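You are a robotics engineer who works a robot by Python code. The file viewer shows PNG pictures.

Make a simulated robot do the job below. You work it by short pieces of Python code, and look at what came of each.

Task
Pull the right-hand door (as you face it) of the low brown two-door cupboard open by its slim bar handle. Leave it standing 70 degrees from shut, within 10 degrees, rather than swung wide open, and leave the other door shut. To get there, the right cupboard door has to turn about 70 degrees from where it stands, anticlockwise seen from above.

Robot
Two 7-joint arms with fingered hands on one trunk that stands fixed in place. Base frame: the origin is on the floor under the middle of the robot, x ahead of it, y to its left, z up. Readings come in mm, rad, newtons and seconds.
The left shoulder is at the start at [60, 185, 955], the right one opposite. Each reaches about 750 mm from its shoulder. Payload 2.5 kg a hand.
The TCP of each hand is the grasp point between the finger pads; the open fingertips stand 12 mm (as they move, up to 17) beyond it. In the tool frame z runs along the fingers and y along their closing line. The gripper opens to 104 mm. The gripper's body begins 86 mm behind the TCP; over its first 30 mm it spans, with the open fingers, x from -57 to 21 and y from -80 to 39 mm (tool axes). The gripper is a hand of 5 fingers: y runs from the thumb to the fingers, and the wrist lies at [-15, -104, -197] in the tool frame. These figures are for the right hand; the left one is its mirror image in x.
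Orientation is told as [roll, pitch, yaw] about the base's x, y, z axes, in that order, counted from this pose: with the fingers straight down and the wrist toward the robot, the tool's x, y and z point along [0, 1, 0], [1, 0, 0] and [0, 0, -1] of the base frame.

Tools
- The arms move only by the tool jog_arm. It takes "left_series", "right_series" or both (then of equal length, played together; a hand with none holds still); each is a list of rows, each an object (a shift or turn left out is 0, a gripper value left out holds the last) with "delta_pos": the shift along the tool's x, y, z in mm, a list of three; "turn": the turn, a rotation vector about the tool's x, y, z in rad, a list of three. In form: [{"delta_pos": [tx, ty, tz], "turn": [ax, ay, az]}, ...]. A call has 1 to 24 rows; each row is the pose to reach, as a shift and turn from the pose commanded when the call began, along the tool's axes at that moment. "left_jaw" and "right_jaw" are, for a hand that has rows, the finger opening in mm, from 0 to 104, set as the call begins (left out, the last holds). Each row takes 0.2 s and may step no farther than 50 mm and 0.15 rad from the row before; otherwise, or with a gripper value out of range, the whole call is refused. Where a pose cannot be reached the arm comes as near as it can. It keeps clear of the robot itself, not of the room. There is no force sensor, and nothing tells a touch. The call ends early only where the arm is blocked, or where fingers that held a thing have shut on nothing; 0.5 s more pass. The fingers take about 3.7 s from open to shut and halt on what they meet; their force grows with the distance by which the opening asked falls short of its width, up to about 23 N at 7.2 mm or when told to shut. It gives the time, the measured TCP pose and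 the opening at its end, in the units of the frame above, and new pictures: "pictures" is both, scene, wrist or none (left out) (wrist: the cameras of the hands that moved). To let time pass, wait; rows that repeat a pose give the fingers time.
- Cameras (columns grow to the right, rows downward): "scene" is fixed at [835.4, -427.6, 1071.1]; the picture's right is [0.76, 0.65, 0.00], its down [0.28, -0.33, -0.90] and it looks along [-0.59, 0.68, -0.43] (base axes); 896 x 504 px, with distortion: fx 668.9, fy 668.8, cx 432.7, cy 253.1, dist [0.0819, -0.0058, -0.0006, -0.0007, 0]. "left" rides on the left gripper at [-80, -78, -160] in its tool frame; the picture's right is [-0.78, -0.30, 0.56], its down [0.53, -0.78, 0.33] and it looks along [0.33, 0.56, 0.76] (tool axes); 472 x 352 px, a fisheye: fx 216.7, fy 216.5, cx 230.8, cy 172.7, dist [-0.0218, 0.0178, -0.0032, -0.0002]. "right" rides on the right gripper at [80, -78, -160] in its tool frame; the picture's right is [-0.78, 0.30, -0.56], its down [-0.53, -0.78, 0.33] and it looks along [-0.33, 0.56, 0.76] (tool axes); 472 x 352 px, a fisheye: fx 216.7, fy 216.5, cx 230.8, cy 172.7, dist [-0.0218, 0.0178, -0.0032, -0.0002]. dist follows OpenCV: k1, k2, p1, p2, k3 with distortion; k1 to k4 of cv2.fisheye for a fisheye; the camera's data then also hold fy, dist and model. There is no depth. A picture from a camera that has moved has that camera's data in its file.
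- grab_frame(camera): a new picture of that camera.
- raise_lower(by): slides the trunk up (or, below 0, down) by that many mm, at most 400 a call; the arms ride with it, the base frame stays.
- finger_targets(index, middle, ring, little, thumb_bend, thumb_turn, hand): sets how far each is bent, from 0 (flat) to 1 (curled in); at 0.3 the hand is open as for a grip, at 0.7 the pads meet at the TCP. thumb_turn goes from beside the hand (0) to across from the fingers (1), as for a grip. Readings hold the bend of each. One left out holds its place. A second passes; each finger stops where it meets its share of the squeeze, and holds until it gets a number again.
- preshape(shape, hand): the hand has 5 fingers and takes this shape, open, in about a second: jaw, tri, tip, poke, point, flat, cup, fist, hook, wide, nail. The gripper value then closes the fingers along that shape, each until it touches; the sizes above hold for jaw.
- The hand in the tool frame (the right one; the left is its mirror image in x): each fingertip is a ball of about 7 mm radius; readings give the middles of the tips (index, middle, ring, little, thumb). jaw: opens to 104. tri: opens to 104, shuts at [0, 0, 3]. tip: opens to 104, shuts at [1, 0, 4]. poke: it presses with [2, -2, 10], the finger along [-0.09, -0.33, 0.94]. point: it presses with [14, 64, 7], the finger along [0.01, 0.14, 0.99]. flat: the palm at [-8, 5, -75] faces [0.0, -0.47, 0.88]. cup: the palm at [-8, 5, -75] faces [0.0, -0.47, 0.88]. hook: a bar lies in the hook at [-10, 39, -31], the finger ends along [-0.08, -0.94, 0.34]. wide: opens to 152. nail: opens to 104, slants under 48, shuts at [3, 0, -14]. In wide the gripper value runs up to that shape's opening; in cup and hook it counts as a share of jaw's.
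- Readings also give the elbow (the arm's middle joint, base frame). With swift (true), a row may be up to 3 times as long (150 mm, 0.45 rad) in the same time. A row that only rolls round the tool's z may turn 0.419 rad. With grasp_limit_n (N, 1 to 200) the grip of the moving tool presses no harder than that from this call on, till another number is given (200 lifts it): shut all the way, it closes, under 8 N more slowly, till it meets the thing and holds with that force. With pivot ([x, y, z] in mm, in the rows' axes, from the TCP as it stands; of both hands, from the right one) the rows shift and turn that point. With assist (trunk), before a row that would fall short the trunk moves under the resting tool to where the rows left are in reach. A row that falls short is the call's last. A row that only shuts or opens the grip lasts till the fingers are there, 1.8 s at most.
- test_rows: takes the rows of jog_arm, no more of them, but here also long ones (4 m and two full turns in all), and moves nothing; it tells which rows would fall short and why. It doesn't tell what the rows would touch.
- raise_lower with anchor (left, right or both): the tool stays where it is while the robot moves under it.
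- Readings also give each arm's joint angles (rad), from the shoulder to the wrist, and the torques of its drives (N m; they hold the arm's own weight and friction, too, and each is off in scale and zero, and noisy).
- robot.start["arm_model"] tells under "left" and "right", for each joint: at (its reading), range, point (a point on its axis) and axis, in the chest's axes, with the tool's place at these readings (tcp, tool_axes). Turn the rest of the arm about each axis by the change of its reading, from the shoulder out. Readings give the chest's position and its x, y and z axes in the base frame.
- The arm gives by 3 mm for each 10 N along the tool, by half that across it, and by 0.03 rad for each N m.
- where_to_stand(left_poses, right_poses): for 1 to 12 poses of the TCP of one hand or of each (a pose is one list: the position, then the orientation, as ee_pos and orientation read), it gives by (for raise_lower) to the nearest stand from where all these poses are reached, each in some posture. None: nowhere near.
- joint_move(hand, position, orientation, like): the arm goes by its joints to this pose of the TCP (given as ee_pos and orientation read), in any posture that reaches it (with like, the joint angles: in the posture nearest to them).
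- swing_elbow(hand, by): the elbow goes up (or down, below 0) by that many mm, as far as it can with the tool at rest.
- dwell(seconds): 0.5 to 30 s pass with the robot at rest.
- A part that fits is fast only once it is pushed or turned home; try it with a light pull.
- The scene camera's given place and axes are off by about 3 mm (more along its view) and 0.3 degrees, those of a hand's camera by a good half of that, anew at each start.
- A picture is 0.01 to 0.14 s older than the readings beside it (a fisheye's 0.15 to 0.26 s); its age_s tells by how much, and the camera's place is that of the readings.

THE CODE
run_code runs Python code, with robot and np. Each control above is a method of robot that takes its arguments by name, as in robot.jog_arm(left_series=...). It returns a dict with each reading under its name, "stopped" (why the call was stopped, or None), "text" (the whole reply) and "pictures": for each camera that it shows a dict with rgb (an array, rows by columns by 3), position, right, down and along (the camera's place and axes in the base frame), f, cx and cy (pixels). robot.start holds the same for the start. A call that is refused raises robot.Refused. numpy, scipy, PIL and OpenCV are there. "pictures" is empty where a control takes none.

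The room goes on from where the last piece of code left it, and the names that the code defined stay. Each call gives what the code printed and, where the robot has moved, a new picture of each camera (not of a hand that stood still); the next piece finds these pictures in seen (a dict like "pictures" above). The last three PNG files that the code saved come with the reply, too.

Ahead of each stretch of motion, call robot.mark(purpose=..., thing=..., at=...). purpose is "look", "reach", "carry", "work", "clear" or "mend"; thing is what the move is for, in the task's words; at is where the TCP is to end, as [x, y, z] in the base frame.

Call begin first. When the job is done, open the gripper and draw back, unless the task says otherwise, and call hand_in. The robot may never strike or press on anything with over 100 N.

Request:
begin()

```text
The code runs in /workdir/runs/start0.
time_s: 0.0
left_ee_pos: [311.5, 340.7, 835.2]
left_orientation: [-0.001, 0.002, 0.002]
left_finger_gap: 103.8
left_shape: jaw
left_bend: [0.3, 0.3, 0.3, 0.3, 0.3, 0.97]
left_fingertips: [[-6.2, 58.4, 3.3], [11.4, 59.3, 3.6], [28.6, 60.0, 0.0], [42.7, 57.0, -19.0], [-0.5, -59.4, 1.8]]
left_joint angles: [-0.496, 1.175, 1.134, 2.367, 1.429, -1.658, 0.428]
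left_joint torques: [2.36, 6.44, 3.34, -0.23, -0.34, 0.67, -0.01]
left_elbow: [23.6, 441.0, 872.8]
right_ee_pos: [527.8, 13.6, 809.6]
right_orientation: [0.001, 0.003, 0.003]
right_finger_gap: 103.6
right_shape: jaw
right_bend: [0.3, 0.3, 0.3, 0.3, 0.3, 0.97]
right_fingertips: [[5.4, 58.1, 2.7], [-10.8, 59.6, 4.3], [-28.0, 58.8, -0.1], [-42.8, 56.4, -19.5], [-0.3, -59.2, 2.2]]
right_joint angles: [1.667, 0.271, -1.503, 1.522, -2.098, 1.463, -1.88]
right_joint torques: [12.52, 0.55, 4.58, 0.18, -0.76, -0.19, 0.02]
right_elbow: [323.2, -239.2, 980.9]
trunk travel left (down, up): [-510.0, 340.0]
chest position: [2.6, 2.5, 954.7]
chest axes: [[1.0, 0.0002, -0.0031], [-0.0002, 1.0, -0.0018], [0.0031, 0.0018, 1.0]]
at 0 s; pictures: scene, right, left
```

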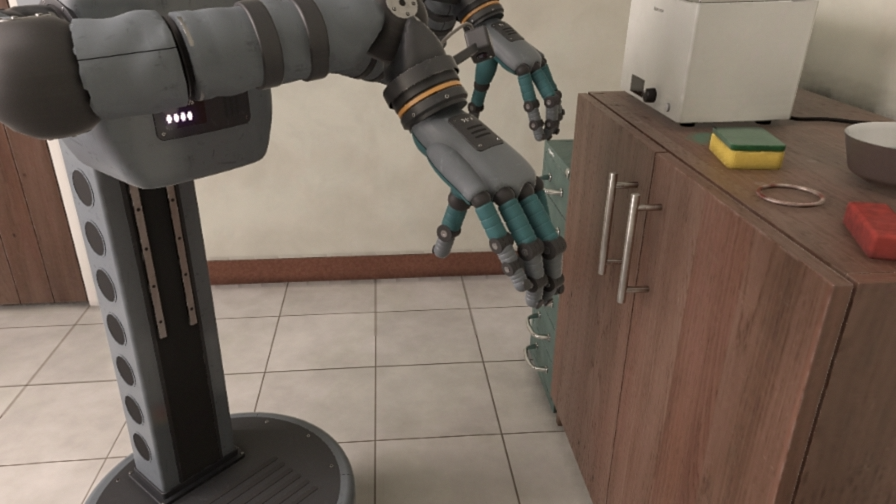

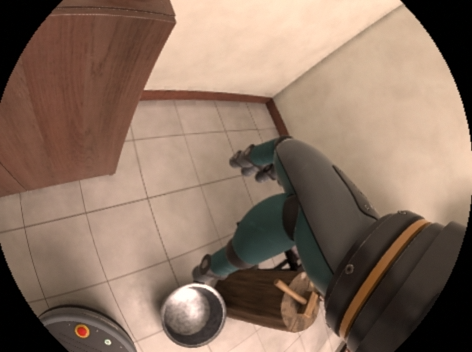

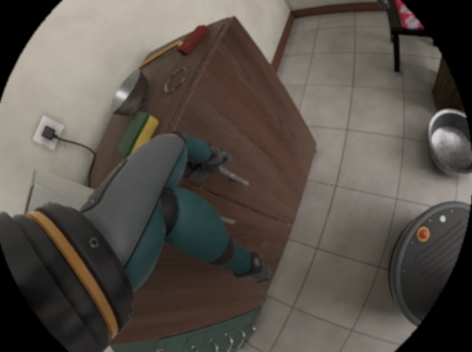

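```python
import numpy as np, cv2
from PIL import Image
S=robot.start
print(S.keys())
for k,p in S['pictures'].items():
    print(k,{a:(b if a!='rgb' else b.shape) for a,b in p.items()})
print(S['arm_model'])
for k,p in S['pictures'].items():
    im=Image.fromarray(p['rgb']); s=2 if k=='scene' else 3
    im.resize((im.width*s,im.height*s),Image.LANCZOS).save(f'{k}0.png')
```

```text
dict_keys(['stopped', 'text', 'time_s', 'left_ee_pos', 'left_orientation', 'left_finger_gap', 'left_shape', 'left_bend', 'left_fingertips', 'left_joint angles', 'left_joint torques', 'left_elbow', 'right_ee_pos', 'right_orientation', 'right_finger_gap', 'right_shape', 'right_bend', 'right_fingertips', 'right_joint angles', 'right_joint torques', 'right_elbow', 'trunk travel left (down, up)', 'chest position', 'chest axes', 'pictures', 'arm_model'])
scene {'position': array([ 835.4, -427.6, 1071.1]), 'right': array([0.7558, 0.6548, 0.    ]), 'down': array([ 0.2818, -0.3253, -0.9027]), 'along': array([-0.591 ,  0.6823, -0.4304]), 'f': 668.9, 'cx': 432.7, 'cy': 253.1, 'fy': 668.8, 'dist': array([ 0.0819, -0.0058, -0.0006, -0.0007,  0.    ]), 'model': 'radial', 'age_s': 0.032, 'rgb': (504, 896, 3)}
right {'position': array([450.2,  93.2, 970.2]), 'right': array([ 0.2981, -0.7756,  0.5563]), 'down': array([-0.777 , -0.5357, -0.3306]), 'along': array([ 0.5544, -0.3337, -0.7624]), 'f': 216.7, 'cx': 230.8, 'cy': 172.7, 'fy': 216.5, 'dist': array([-0.0218,  0.0178, -0.0032, -0.0002]), 'model': 'fisheye', 'age_s': 0.171, 'rgb': (352, 472, 3)}
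left {'position': array([233.8, 260.6, 995.7]), 'right': array([-0.2964, -0.7763, -0.5565]), 'down': array([-0.7763,  0.5352, -0.3332]), 'along': array([ 0.5564,  0.3333, -0.7612]), 'f': 216.7, 'cx': 230.8, 'cy': 172.7, 'fy': 216.5, 'dist': array([-0.0218,  0.0178, -0.0032, -0.0002]), 'model': 'fisheye', 'age_s': 0.235, 'rgb': (352, 472, 3)}
{'left': {'at': [-0.49532, 1.1753, 1.13411, 2.36632, 1.43012, -1.65859, 0.4283], 'range': [[-1.15192, 2.96706], [-0.40143, 2.56563], [-2.56563, 2.56563], [0.03491, 2.51327], [-2.86234, 2.86234], [-2.00713, 2.00713], [-3.00197, 3.00197]], 'point': [[57.1, 123.1, 0.4], [57.1, 183.3, 0.5], [42.3, 258.1, -26.9], [23.3, 439.6, -80.0], [86.1, 423.6, -26.7], [201.9, 351.5, 80.4], [235.2, 351.6, 36.7]], 'axis': [[0.0, -1.0, -0.0018], [0.8813, 0.0008, -0.4726], [0.1821, -0.9234, 0.3379], [0.6141, -0.1616, -0.7725], [-0.6675, 0.4158, -0.6176], [-0.3308, -0.9088, -0.2543], [-0.6059, -0.002, 0.7955]], 'slides': [False, False, False, False, False, False, False], 'tcp': [307.3, 337.0, -116.3], 'tool_axes': [[0.0005, 1.0, 0.0029], [1.0, -0.0005, 0.0051], [0.0051, 0.0029, -1.0]]}, 'right': {'at': [1.66679, 0.2714, -1.5029, 1.5228, -2.09771, 1.46276, -1.87989], 'range': [[-1.15192, 2.96706], [-0.40143, 2.56563], [-2.56563, 2.56563], [0.03491, 2.51327], [-2.86234, 2.86234], [-2.00713, 2.00713], [-3.00197, 3.00197]], 'point': [[57.1, -126.5, -0.1], [57.1, -186.7, -0.2], [134.7, -208.4, 7.5], [321.1, -239.9, 27.3], [364.9, -168.9, 37.3], [417.8, -4.7, 54.6], [451.1, -4.5, 10.9]], 'axis': [[0.0, -1.0, -0.0018], [0.0988, 0.0018, -0.9951], [0.9587, -0.2682, 0.0947], [-0.1167, -0.0672, 0.9909], [0.3051, 0.947, 0.1002], [-0.7583, 0.3052, -0.5761], [0.6057, 0.0028, -0.7957]], 'slides': [False, False, False, False, False, False, False], 'tcp': [523.2, 11.0, -142.1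], 'tool_axes': [[-0.0009, 1.0, 0.0029], [1.0, 0.0009, 0.0048], [0.0048, 0.0029, -1.0]]}}
at 0 s; pictures: scene0.png, right0.png, left0.png
```

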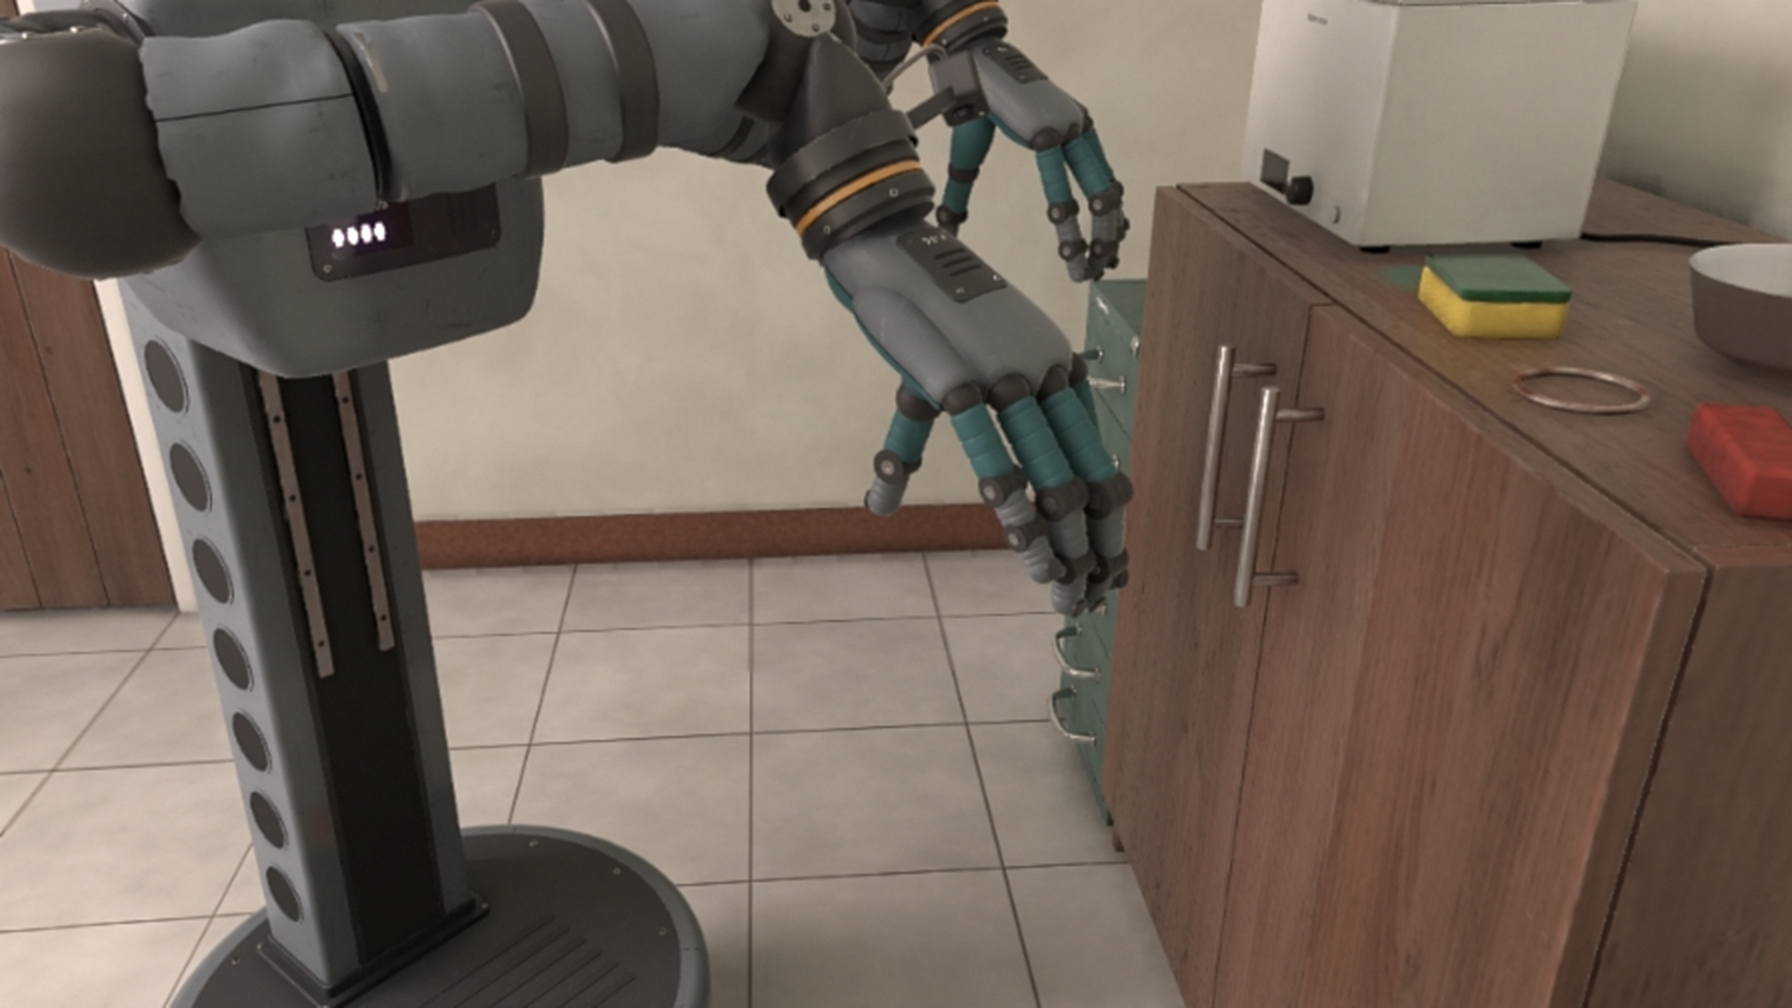

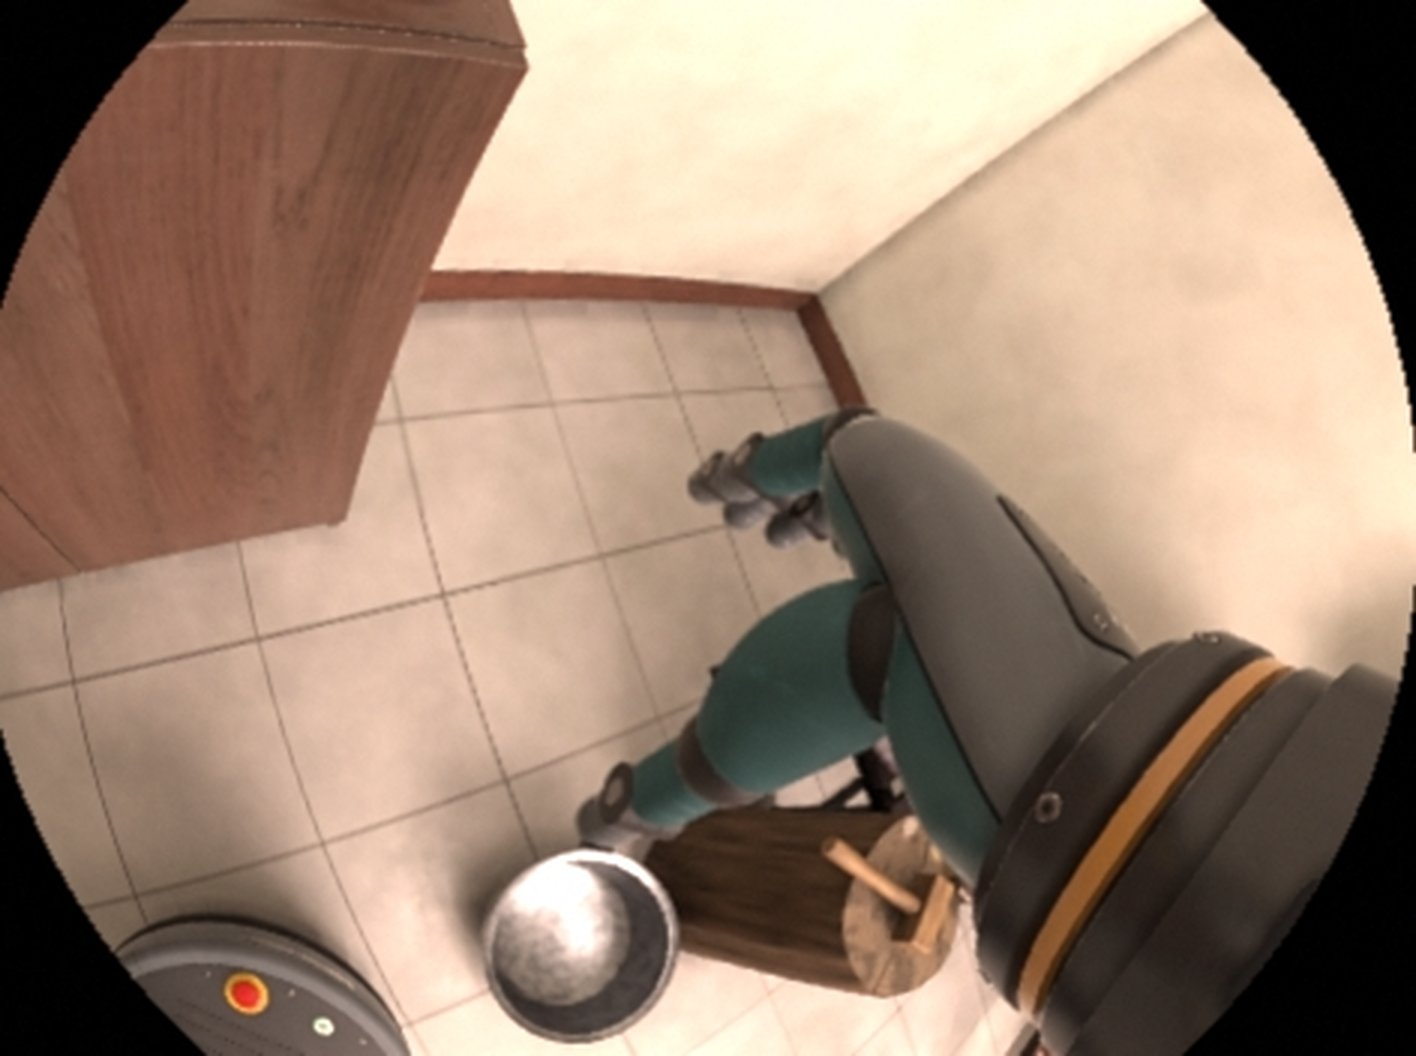

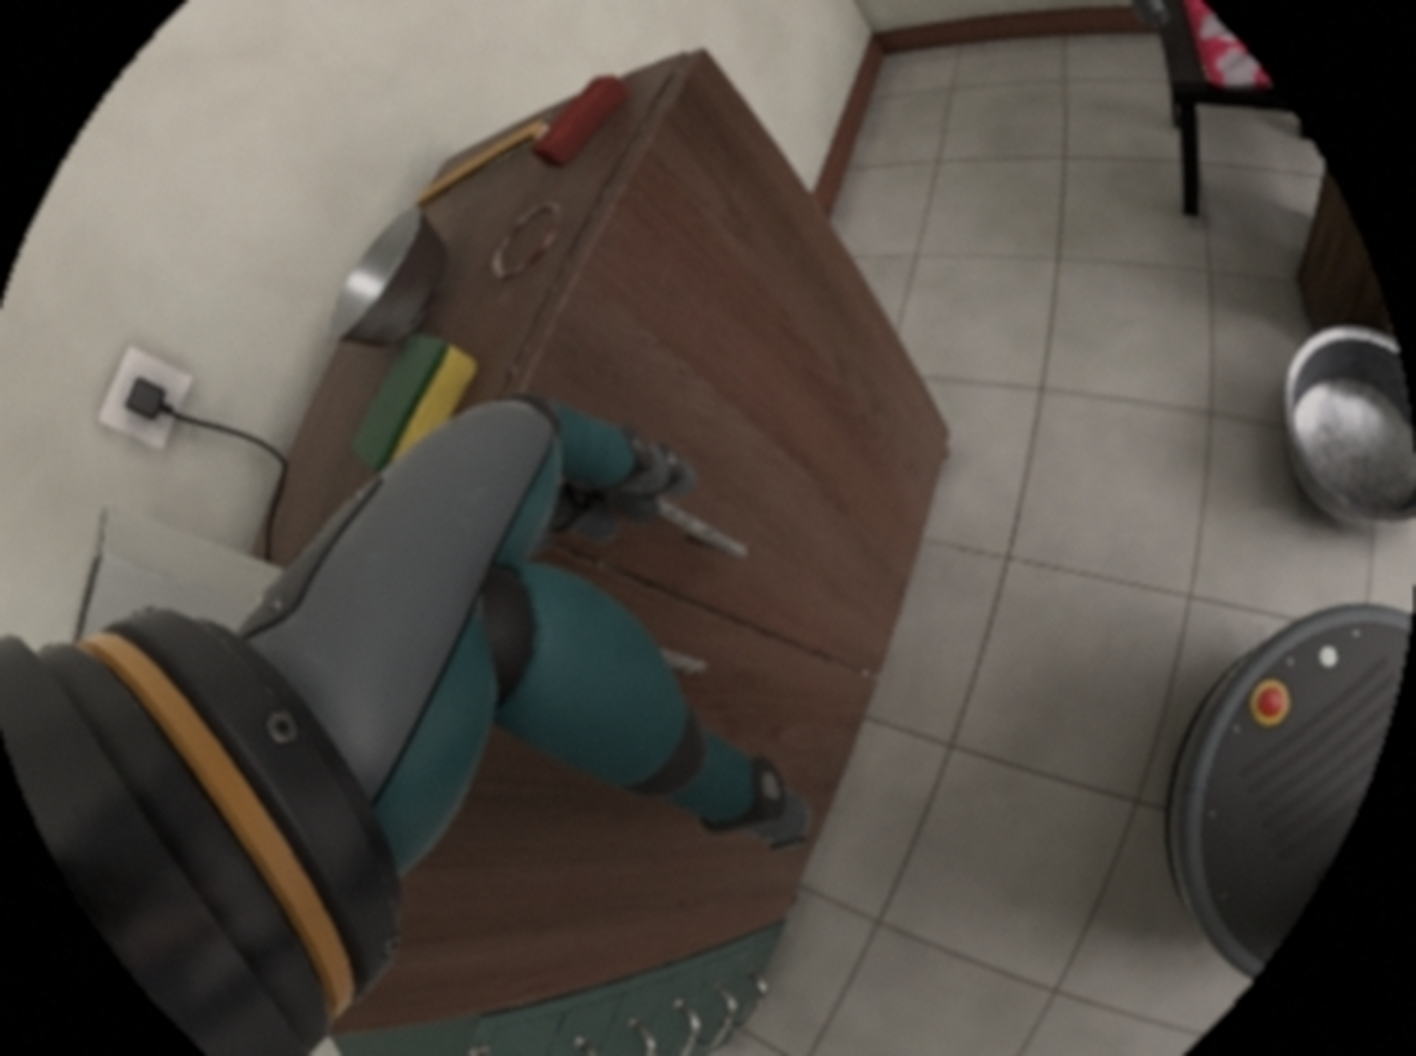

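```python
def Kmat(p): return np.array([[p['f'],0,p['cx']],[0,p['fy'],p['cy']],[0,0,1.]])
def Rcam(p): return np.array([p['right'],p['down'],p['along']]).T
def ray(p,uv):
    uv=np.array(uv,float).reshape(1,1,2)
    if p['model']=='fisheye': n=cv2.fisheye.undistortPoints(uv,Kmat(p),np.array(p['dist']))
    else: n=cv2.undistortPoints(uv,Kmat(p),np.array(p['dist']))
    d=Rcam(p)@np.array([n[0,0,0],n[0,0,1],1.]); return np.array(p['position']),d/np.linalg.norm(d)
def proj(p,X):
    X=np.atleast_2d(np.array(X,float)); c=(X-p['position'])@Rcam(p)
    if p['model']=='fisheye':
        r=np.hypot(c[:,0],c[:,1]); th=np.arctan2(r,c[:,2]); k=p['dist']
        td=th*(1+k[0]*th**2+k[1]*th**4+k[2]*th**6+k[3]*th**8)
        return np.c_[p['cx']+p['f']*td*c[:,0]/r,p['cy']+p['fy']*td*c[:,1]/r]
    return cv2.projectPoints(c.reshape(-1,1,3),np.zeros(3),np.zeros(3),Kmat(p),np.array(p['dist']))[0].reshape(-1,2)
def tri(obs):
    A=np.zeros((3,3));b=np.zeros(3)
    for p,uv in obs:
        o,d=ray(p,uv);M=np.eye(3)-np.outer(d,d);A+=M;b+=M@o
    X=np.linalg.solve(A,b)
    return X,[np.round(proj(p,X)[0]-uv,1) for p,uv in obs]
def crop(p,box,s,name,grid=10):
    x0,y0,x1,y1=box
    im=cv2.resize(p['rgb'][y0:y1,x0:x1],None,fx=s,fy=s,interpolation=cv2.INTER_CUBIC).copy()
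    for x in range((x0//grid+1)*grid,x1,grid):
        X=int((x-x0+.5)*s); cv2.line(im,(X,0),(X,8),(255,255,0),1); 
        if x%(2*grid)==0: cv2.putText(im,str(x),(X-12,22),0,.4,(255,255,0),1)
    for y in range((y0//grid+1)*grid,y1,grid):
        Y=int((y-y0+.5)*s); cv2.line(im,(0,Y),(8,Y),(255,255,0),1); 
        if y%(2*grid)==0: cv2.putText(im,str(y),(10,Y+4),0,.4,(255,255,0),1)
    Image.fromarray(im).save(name)
P=S['pictures'];sc,rc,lc=P['scene'],P['right'],P['left']
f2=lambda x,y:((x+.5)/2-.5,(y+.5)/2-.5)
f3=lambda x,y:((x+.5)/3-.5,(y+.5)/3-.5)
print('top outer',tri([(sc,f2(1668,573)),(rc,f3(527,66)),(lc,f3(705,50))]))
print('R handle bottom',tri([(sc,f2(1241,603)),(lc,f3(745,552))]))
print('L handle bottom',tri([(sc,f2(1203,548)),(lc,f3(705,667))]))
print('bottom outer',tri([(rc,f3(346,518)),(lc,f3(948,432))]))
print('bottom gap',tri([(rc,f3(82,570)),(lc,f3(872,675))]))
crop(sc,(570,130,710,320),6,'a.png')
crop(sc,(780,240,896,340),8,'b.png')
crop(lc,(150,100,310,240),7,'c.png')
```

```text
top outer (array([755.71041699, 193.80719215, 793.56803097]), [array([ 2. , -3.1]), array([0.6, 1.2]), array([0.2, 0.6])])
R handle bottom (array([479.68675443, 408.83745041, 581.54687758]), [array([ 1.7, -1. ]), array([1.1, 0.4])])
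L handle bottom (array([413.64490846, 475.92529563, 578.75223134]), [array([ 1.6, -0.9]), array([1.2, 0.4])])
bottom outer (array([754.45866019, 196.76708469,  90.49166798]), [array([0. , 0.1]), array([-0.1,  0. ])])
bottom gap (array([478.38852328, 476.98210389,  94.91929843]), [array([-0.2, -0.7]), array([0.6, 0.1])])
at 0 s; pictures: a.png, b.png, c.png
```

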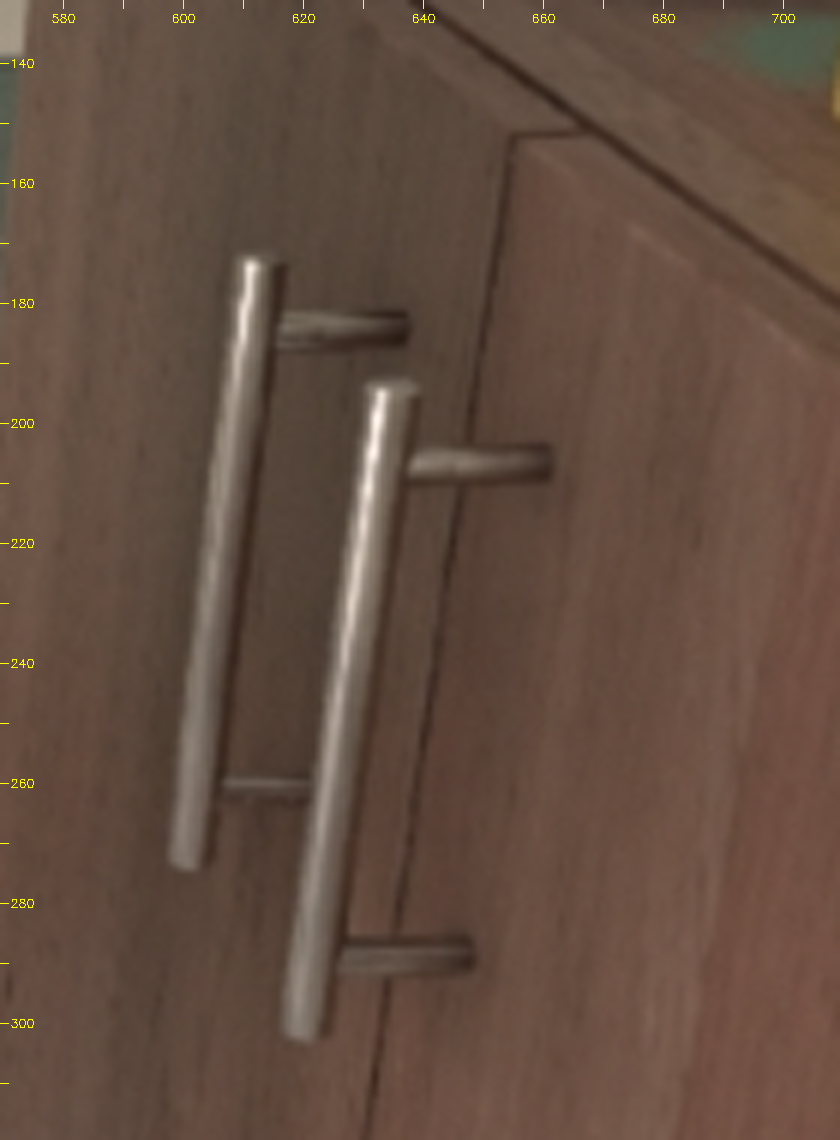

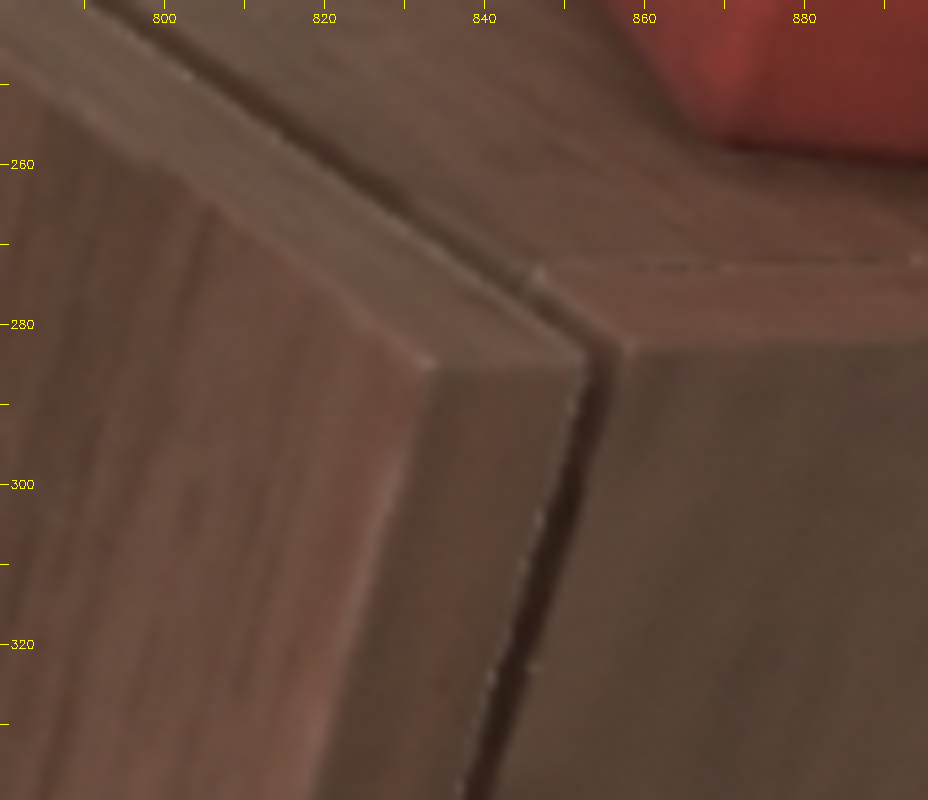

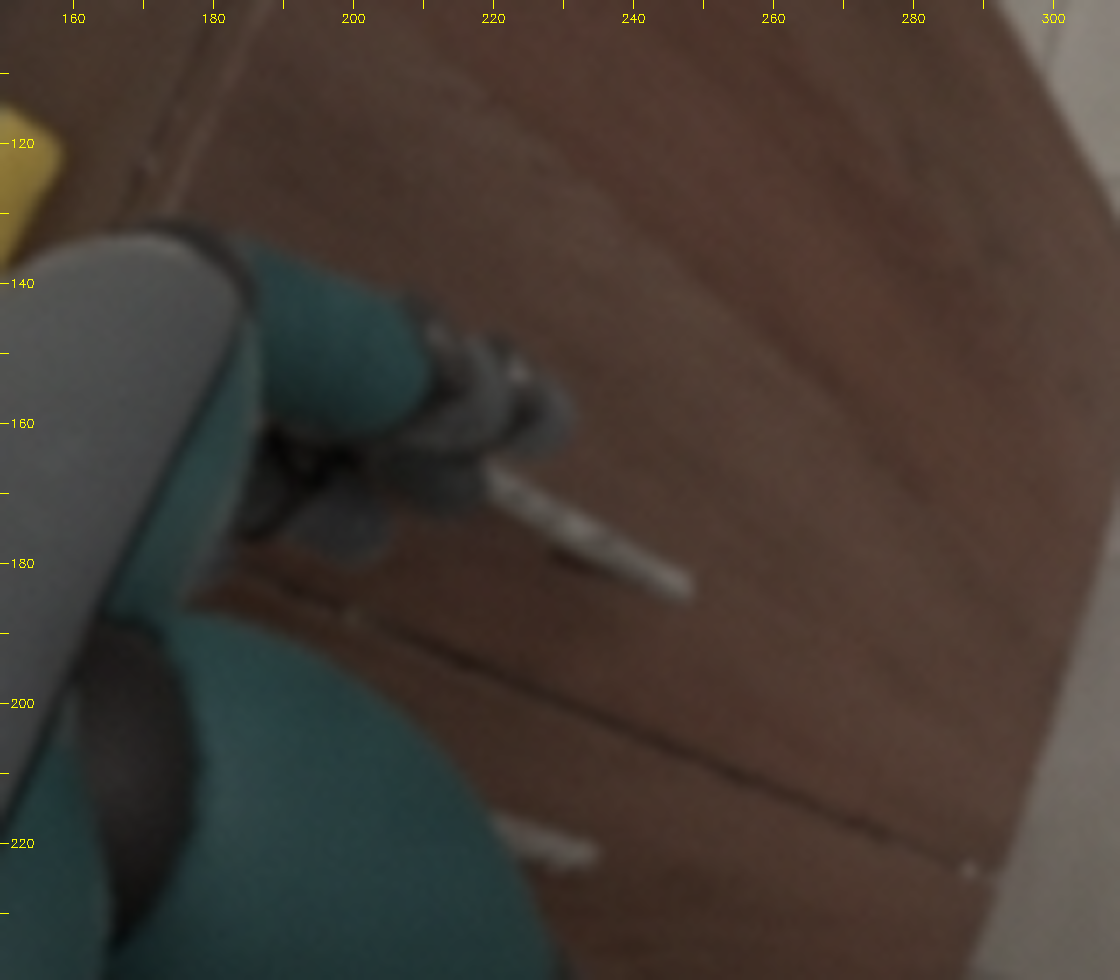

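```python
crop(rc,(130,0,200,50),12,'a.png')
crop(lc,(200,0,270,50),12,'b.png')
crop(sc,(520,70,640,504),3,'c.png')
```

```text
at 0 s; pictures: a.png, b.png, c.png
```

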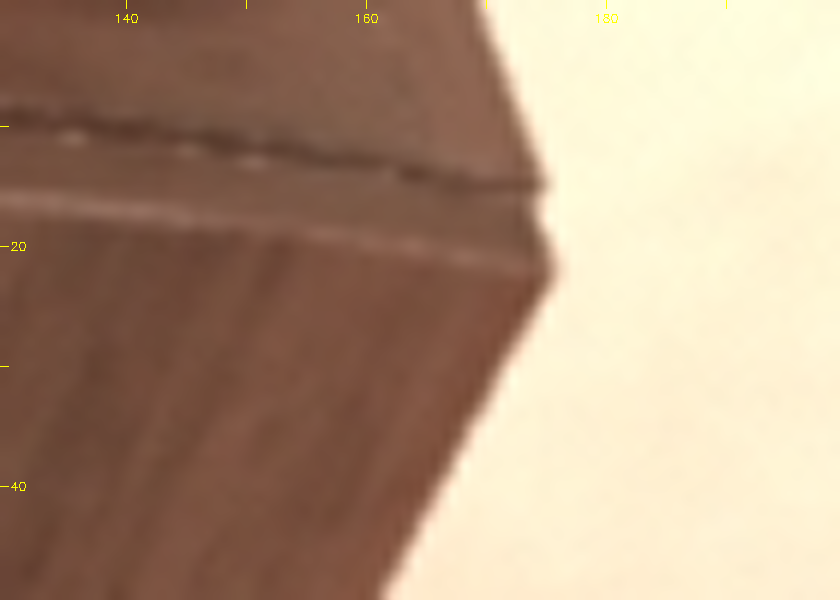

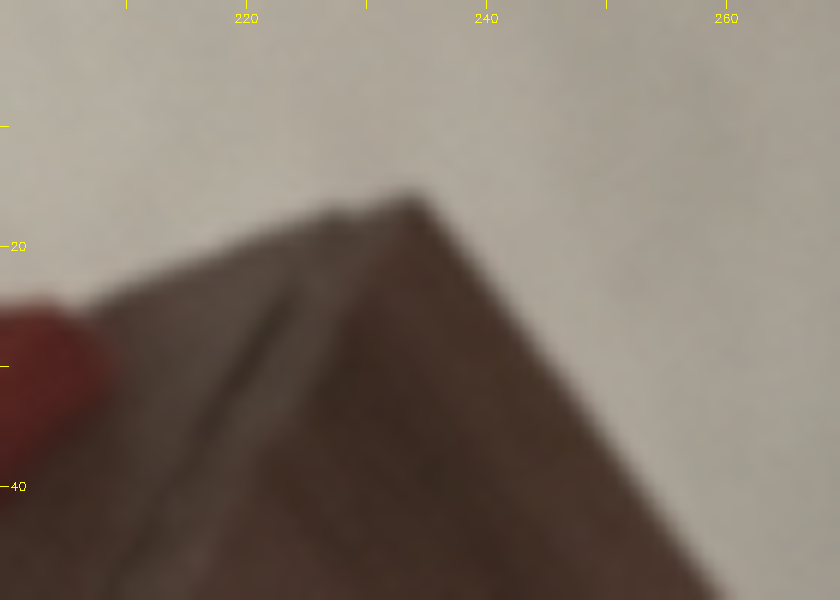

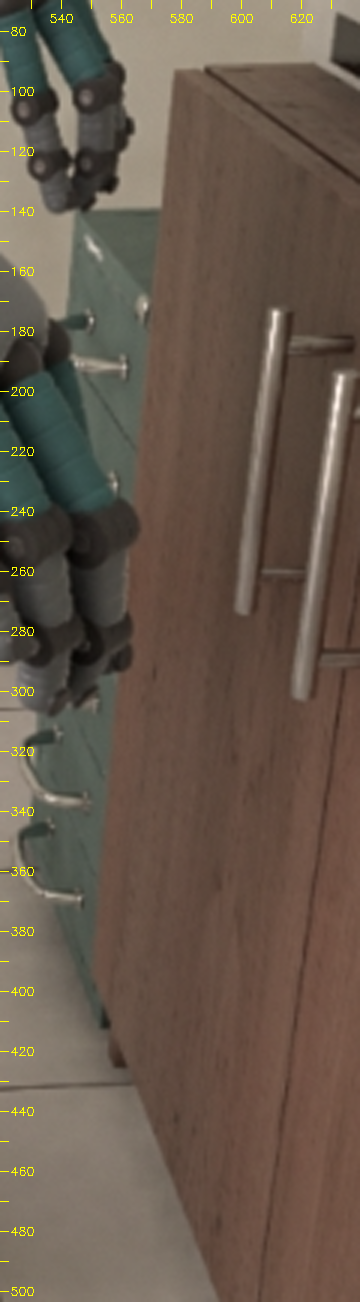

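```python
from scipy.optimize import least_squares
from scipy.spatial.transform import Rotation as Rot
def adj(p,e):
    q=dict(p);R=Rot.from_rotvec(e[3:6]).as_matrix()
    q['position']=np.array(p['position'])+e[:3]
    for k in('right','down','along'): q[k]=R@p[k]
    return q
names=['ox','oy','yaw','W','zt','zb','th','hs','hd','hz','hl','pl']
x0=np.array([755,195,np.radians(134.5),395,794,90,18,45,37,670,90,70.])
def W3(m,s,d,z):
    u=np.array([np.cos(m[2]),np.sin(m[2]),0]);n=np.array([-u[1],u[0],0])
    return np.array([m[0],m[1],0])+s*u+d*n+[0,0,z]
def feats(m):
    ox,oy,yaw,W,zt,zb,th,hs,hd,hz,hl,pl=m[:12]
    return dict(TO=W3(m,0,0,zt),TOb=W3(m,0,-th,zt),TG=W3(m,W,0,zt),TGb=W3(m,W,-th,zt),TL=W3(m,2*W,0,zt),BL=W3(m,2*W,0,zb),BO=W3(m,0,0,zb),BG=W3(m,W,0,zb),
      Rt=W3(m,W-hs,hd,hz+hl),Rb=W3(m,W-hs,hd,hz-hl),Lt=W3(m,W+hs,hd,hz+hl),Lb=W3(m,W+hs,hd,hz-hl),
      Rpt=W3(m,W-hs,0,hz+pl),Rpb=W3(m,W-hs,0,hz-pl),Lpt=W3(m,W+hs,0,hz+pl))
obs=[(0,'TO',(833.3,285.3)),(0,'TOb',(852.5,284.5)),(0,'TG',(654.8,152)),(0,'TGb',(667,151.2)),(0,'TL',(578,93)),(0,'BL',(550.5,392)),
(0,'Rt',(635,194)),(0,'Rb',(620,302)),(0,'Lt',(613,173)),(0,'Lb',(600.7,273.5)),(0,'Rpt',(661,206.5)),(0,'Rpb',(648,288.5)),(0,'Lpt',(637,184.2)),
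(1,'TO',(175.7,22)),(1,'BO',f3(346,518)),(1,'BG',f3(82,570)),
(2,'TO',(234.3,15.4)),(2,'BO',f3(948,432)),(2,'BG',(292,225.5)),(2,'Rb',(247.2,183.4)),(2,'Lb',(233.6,221.6))]
cams=[sc,rc,lc]
def res(x):
    F=feats(x);r=[]
    C=[adj(c,x[12+6*i:18+6*i]) for i,c in enumerate(cams)]
    for i,k,uv in obs:
        w=1/0.6 if k not in('BL',) else 1/3
        r+=list((proj(C[i],F[k])[0]-uv)*w)
    for i in range(3):
        e=x[12+6*i:18+6*i]; s=1 if i==0 else .65
        r+=list(e[:3]/(3*s))+list(e[3:]/(np.radians(.3)*s))
    return np.array(r)
sol=least_squares(res,np.r_[x0,np.zeros(18)],x_scale=np.r_[[1,1,.003],np.ones(9),np.tile([1,1,1,.003,.003,.003],3)])
m=sol.x; cov=np.linalg.inv(sol.jac.T@sol.jac)
np.set_printoptions(precision=3,suppress=True,linewidth=160)
for n_,v,s in zip(names,m,np.sqrt(np.diag(cov))): print(n_,round(v,3),round(s,3))
print(np.degrees(m[2]),m[12:].reshape(3,6),res(m))
for k,v in feats(m).items(): print(k,v)
```

```text
ox 757.848 2.338
oy 193.293 1.895
yaw 2.36 0.003
W 397.416 2.093
zt 794.822 1.937
zb 84.306 6.518
th 16.621 0.585
hs 46.361 0.597
hd 39.264 0.612
hz 666.462 2.392
hl 84.353 0.614
pl 64.463 0.636
135.19783556477643 [[ 0.853  1.766  0.057  0.003  0.002 -0.005]
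 [ 0.254 -1.548  1.04  -0.003  0.    -0.   ]
 [-0.614  0.802 -1.064 -0.002  0.     0.001]] [-0.372 -0.296  0.036 -0.053  0.749  0.139 -0.035  0.86  -0.768 -0.712 -0.23  -0.079 -0.078  0.076  0.005 -0.42   0.063 -0.723 -0.131 -0.348  0.231  0.36
  0.191  0.71   0.338  0.351  0.339 -0.267  0.215 -0.066  0.11   0.789  0.078  0.599  0.278 -0.75   0.435 -0.715 -0.32   0.859 -0.049 -0.054  0.284  0.589
  0.019  0.588  0.432 -0.888  0.13  -0.794  0.533 -0.903  0.02  -0.004 -0.315  0.411 -0.545 -0.65   0.087  0.219]
TO [757.848 193.293 794.822]
TOb [769.56  205.087 794.822]
TG [475.863 473.337 794.822]
TGb [487.576 485.13  794.822]
TL [193.879 753.38  794.822]
BL [193.879 753.38   84.306]
BO [757.848 193.293  84.306]
BG [475.863 473.337  84.306]
Rt [481.091 412.808 750.815]
Rb [481.091 412.808 582.109]
Lt [415.3   478.147 750.815]
Lb [415.3   478.147 582.109]
Rpt [508.759 440.668 730.925]
Rpb [508.759 440.668 601.999]
Lpt [442.968 506.006 730.925]
at 0 s; pictures: none, as the robot has not moved
```

```python
R0=np.array([[0,1,0],[1,0,0],[0,0,-1.]]).T
def o2R(o): return Rot.from_euler('xyz',o).as_matrix()@R0
def R2o(R): return Rot.from_matrix(R@R0.T).as_euler('xyz')
def Rz(a): return Rot.from_rotvec([0,0,np.radians(a)]).as_matrix()
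def gripL(yaw_in,t):
    a=np.radians(yaw_in);t=np.radians(t)
    i=np.array([np.cos(a),np.sin(a),0]);y=np.array([np.sin(a),-np.cos(a),0])
    z=i*np.sin(t)+np.array([0,0,-np.cos(t)]);return np.c_[np.cross(y,z),y,z]
def rows(p0,Rb,poses):
    return [dict(delta_pos=(Rb.T@(p-p0)).tolist(),turn=Rot.from_matrix(Rb.T@R).as_rotvec().tolist()) for p,R in poses]
YAW=np.degrees(m[2])-90
hinge=W3(m,4,-8,0); bar=W3(m,m[3]-m[7],m[8],0)
def barat(a,z): return hinge+Rz(a)@(bar-hinge)+[0,0,z]
pL=np.array(S['left_ee_pos']);RL=o2R(S['left_orientation']);pR=np.array(S['right_ee_pos']);RR=o2R(S['right_orientation'])
print(hinge,bar,barat(70,675))
for t,o0,o1 in [(45,0,-10),(50,0,-20),(55,-5,-25),(60,-10,-25),(50,-10,-10)]:
    Rg=gripL(YAW+o0,t);pg=barat(0,675)
    poses=[(pg-70*Rg[:,2],Rg),(pg,Rg)]+[(barat(a,675),gripL(YAW+a+o0+(o1-o0)*a/70,t)) for a in range(10,71,10)]
    poses.append((poses[-1][0]-45*poses[-1][1][:,2],poses[-1][1]))
    rp=[(np.array([350,-400,835.]),RR)]*len(poses)
    r=robot.test_rows(left_series=rows(pL,RL,poses),right_series=rows(pR,RR,rp))
    print(t,o0,o1,r['text'])
for o0,o1 in[(25,0),(30,10)]:
    ps=[list(barat(a,675))+list(R2o(gripL(YAW+a+o0+(o1-o0)*a/70,90))) for a in range(0,71,10)]
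    print('right',robot.where_to_stand(right_poses=ps)['text'])
```

```text
[760.647 201.788   0.   ] [481.091 412.808   0.   ] [466.739  11.265 675.   ]
45 0 -10 left hand would fall short: row 8, 9, 10 (row 8: the arm would meet the robot's body; short by 6.0 mm and 0.017 rad; no clear posture reaches the last pose from here; it does with the tool turned by [0.052, -0.175, -0.192] rad about the base axes; with assist the robot looks for a place from which the rows are in reach)
left fingertips at the last pose, as now bent (base frame): [[531.0, -8.0, 701.0], [529.0, 4.0, 713.0], [527.0, 13.0, 728.0], [525.0, 10.0, 752.0], [417.0, -35.0, 706.0]]
right fingertips at the last pose, as now bent (base frame): [[406.0, -394.0, 832.0], [407.0, -411.0, 831.0], [407.0, -428.0, 835.0], [405.0, -443.0, 854.0], [289.0, -400.0, 833.0]]
50 0 -20 left hand would fall short: row 9, 10 (row 9: the arm would meet the robot's body; short by 41.0 mm and 0.087 rad; no clear posture reaches the last pose from here; it does with the tool turned by [0.017, -0.175, -0.209] rad about the base axes; with assist the robot looks for a place from which the rows are in reach)
left fingertips at the last pose, as now bent (base frame): [[527.0, -21.0, 698.0], [527.0, -10.0, 711.0], [527.0, -2.0, 726.0], [525.0, -7.0, 750.0], [410.0, -29.0, 703.0]]
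right fingertips at the last pose, as now bent (base frame): [[406.0, -394.0, 832.0], [407.0, -411.0, 831.0], [407.0, -428.0, 835.0], [405.0, -443.0, 854.0], [289.0, -400.0, 833.0]]
55 -5 -25 left hand would fall short: row 8, 9, 10 (row 8: the arm would meet the robot's body; short by 16.0 mm and 0.035 rad; no clear posture reaches the last pose from here; it does with the tool turned by [0.0, -0.157, -0.209] rad about the base axes; with assist the robot looks for a place from which the rows are in reach)
left fingertips at the last pose, as now bent (base frame): [[524.0, -28.0, 695.0], [525.0, -18.0, 709.0], [526.0, -11.0, 725.0], [523.0, -18.0, 748.0], [407.0, -26.0, 700.0]]
right fingertips at the last pose, as now bent (base frame): [[406.0, -394.0, 832.0], [407.0, -411.0, 831.0], [407.0, -428.0, 835.0], [405.0, -443.0, 854.0], [289.0, -400.0, 833.0]]
60 -10 -25 left hand would fall short: row 8, 9, 10 (row 8: the arm would meet the robot's body; short by 23.0 mm and 0.052 rad; no clear posture reaches the last pose from here; it does with the tool turned by [0.0, -0.122, -0.227] rad about the base axes; with assist the robot looks for a place from which the rows are in reach)
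left fingertips at the last pose, as now bent (base frame): [[524.0, -30.0, 692.0], [525.0, -21.0, 706.0], [526.0, -15.0, 723.0], [523.0, -24.0, 745.0], [407.0, -28.0, 697.0]]
right fingertips at the last pose, as now bent (base frame): [[406.0, -394.0, 832.0], [407.0, -411.0, 831.0], [407.0, -428.0, 835.0], [405.0, -443.0, 854.0], [289.0, -400.0, 833.0]]
50 -10 -10 left hand would fall short: row 8, 9, 10 (row 8: the arm would meet the robot's body; short by 27.0 mm and 0.087 rad; no clear posture reaches the last pose from here; it does with the tool turned by [-0.14, -0.157, -0.14] rad about the base axes; with assist the robot looks for a place from which the rows are in reach)
left fingertips at the last pose, as now bent (base frame): [[532.0, -10.0, 698.0], [529.0, 1.0, 711.0], [528.0, 9.0, 726.0], [527.0, 4.0, 750.0], [418.0, -38.0, 703.0]]
right fingertips at the last pose, as now bent (base frame): [[406.0, -394.0, 832.0], [407.0, -411.0, 831.0], [407.0, -428.0, 835.0], [405.0, -443.0, 854.0], [289.0, -400.0, 833.0]]
right by: None
right by: None
at 0 s; pictures: scene
```

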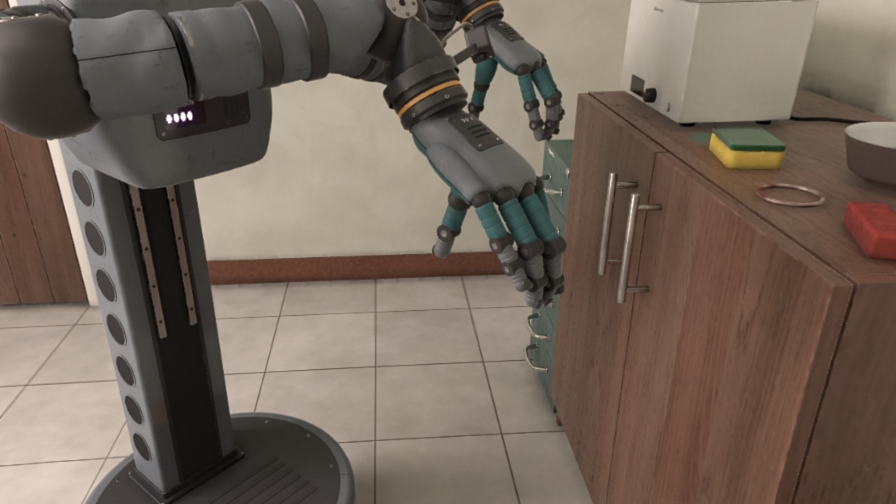

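```python
def mk(t,o0,o1,z=685,back=35,amax=72):
    Rg=gripL(YAW+o0,t);pg=barat(0,z)
    poses=[(pg-70*Rg[:,2],Rg),(pg,Rg)]+[(barat(a,z),gripL(YAW+a+o0+(o1-o0)*a/amax,t)) for a in np.linspace(0,amax,9)[1:]]
    poses.append((poses[-1][0]-back*poses[-1][1][:,2],poses[-1][1]))
    return poses
for t,o0,o1 in [(30,-10,-10),(30,-20,-20),(35,-20,-20),(40,-20,-20),(40,-15,-30),(45,-15,-30),(45,-15,-40),(50,-15,-40),(55,-15,-45)]:
    poses=mk(t,o0,o1)
    rp=[(np.array([350,-400,835.]),RR)]*len(poses)
    r=robot.test_rows(left_series=rows(pL,RL,poses),right_series=rows(pR,RR,rp))
    w=robot.where_to_stand(left_poses=[list(p)+list(R2o(R)) for p,R in poses])
    print(t,o0,o1,[p+R@[15,-104,-197] for p,R in poses[-2:]],r['text'].split('\n')[0][:200],'|',w['text'])
```

```text
30 -10 -10 [array([ 399.5  , -111.312,  863.107]), array([ 404.674, -128.03 ,  893.418])] left hand would fall short: row 10, 11 (row 10: the arm would meet the robot's body; short by 55.0 mm and 0.157 rad; another posture of the arm reaches the last pose; with assist the robot looks for a | by: 0.0
30 -20 -20 [array([381.101, -96.743, 863.107]), array([ 383.294, -114.105,  893.418])] left hand would fall short: row 11 (row 11: the arm would meet the robot's body; short by 15.0 mm and 0.0 rad; another posture of the arm reaches the last pose; with assist the robot looks for a place | by: 0.0
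35 -20 -20 [array([ 383.005, -111.821,  854.977]), array([ 385.52 , -131.737,  883.647])] left hand would fall short: row 11 (row 11: the arm would meet the robot's body; short by 34.0 mm and 0.0 rad; another posture of the arm reaches the last pose; with assist the robot looks for a place | by: 0.0
40 -20 -20 [array([ 384.813, -126.138,  845.553]), array([ 387.632, -148.458,  872.364])] left hand would fall short: row 10, 11 (row 10: the arm would meet the robot's body; short by 24.0 mm and 0.07 rad; another posture of the arm reaches the last pose; with assist the robot looks for a  | by: 0.0
40 -15 -30 [array([ 364.063, -108.793,  845.553]), array([ 362.963, -131.263,  872.364])] every row is in reach | by: 0.0
45 -15 -30 [array([ 363.4  , -122.331,  834.907]), array([ 362.19 , -147.051,  859.655])] left hand would fall short: row 10, 11 (row 10: the arm would meet the robot's body; short by 26.0 mm and 0.052 rad; another posture of the arm reaches the last pose; with assist the robot looks for a | by: 0.0
45 -15 -40 [array([ 343.636, -101.325,  834.907]), array([ 338.152, -125.459,  859.655])] left hand would fall short: row 11 (row 11: the arm would meet the robot's body; short by 22.0 mm and 0.0 rad; another posture of the arm reaches the last pose; with assist the robot looks for a place | by: 0.0
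50 -15 -40 [array([ 340.85 , -113.588,  823.12 ]), array([ 334.909, -139.733,  845.617])] left hand would fall short: row 10 (row 10: the arm would meet the robot's body; short by 18.0 mm and 0.035 rad; another posture of the arm reaches the last pose; with assist the robot looks for a pla | by: 0.0
55 -15 -45 [array([ 327.841, -112.534,  810.282]), array([ 319.075, -139.832,  830.357])] left hand would fall short: row 10 (row 10: the arm would meet the robot's body; short by 18.0 mm and 0.035 rad; another posture of the arm reaches the last pose; with assist the robot looks for a pla | by: 0.0
at 0 s; pictures: scene
```

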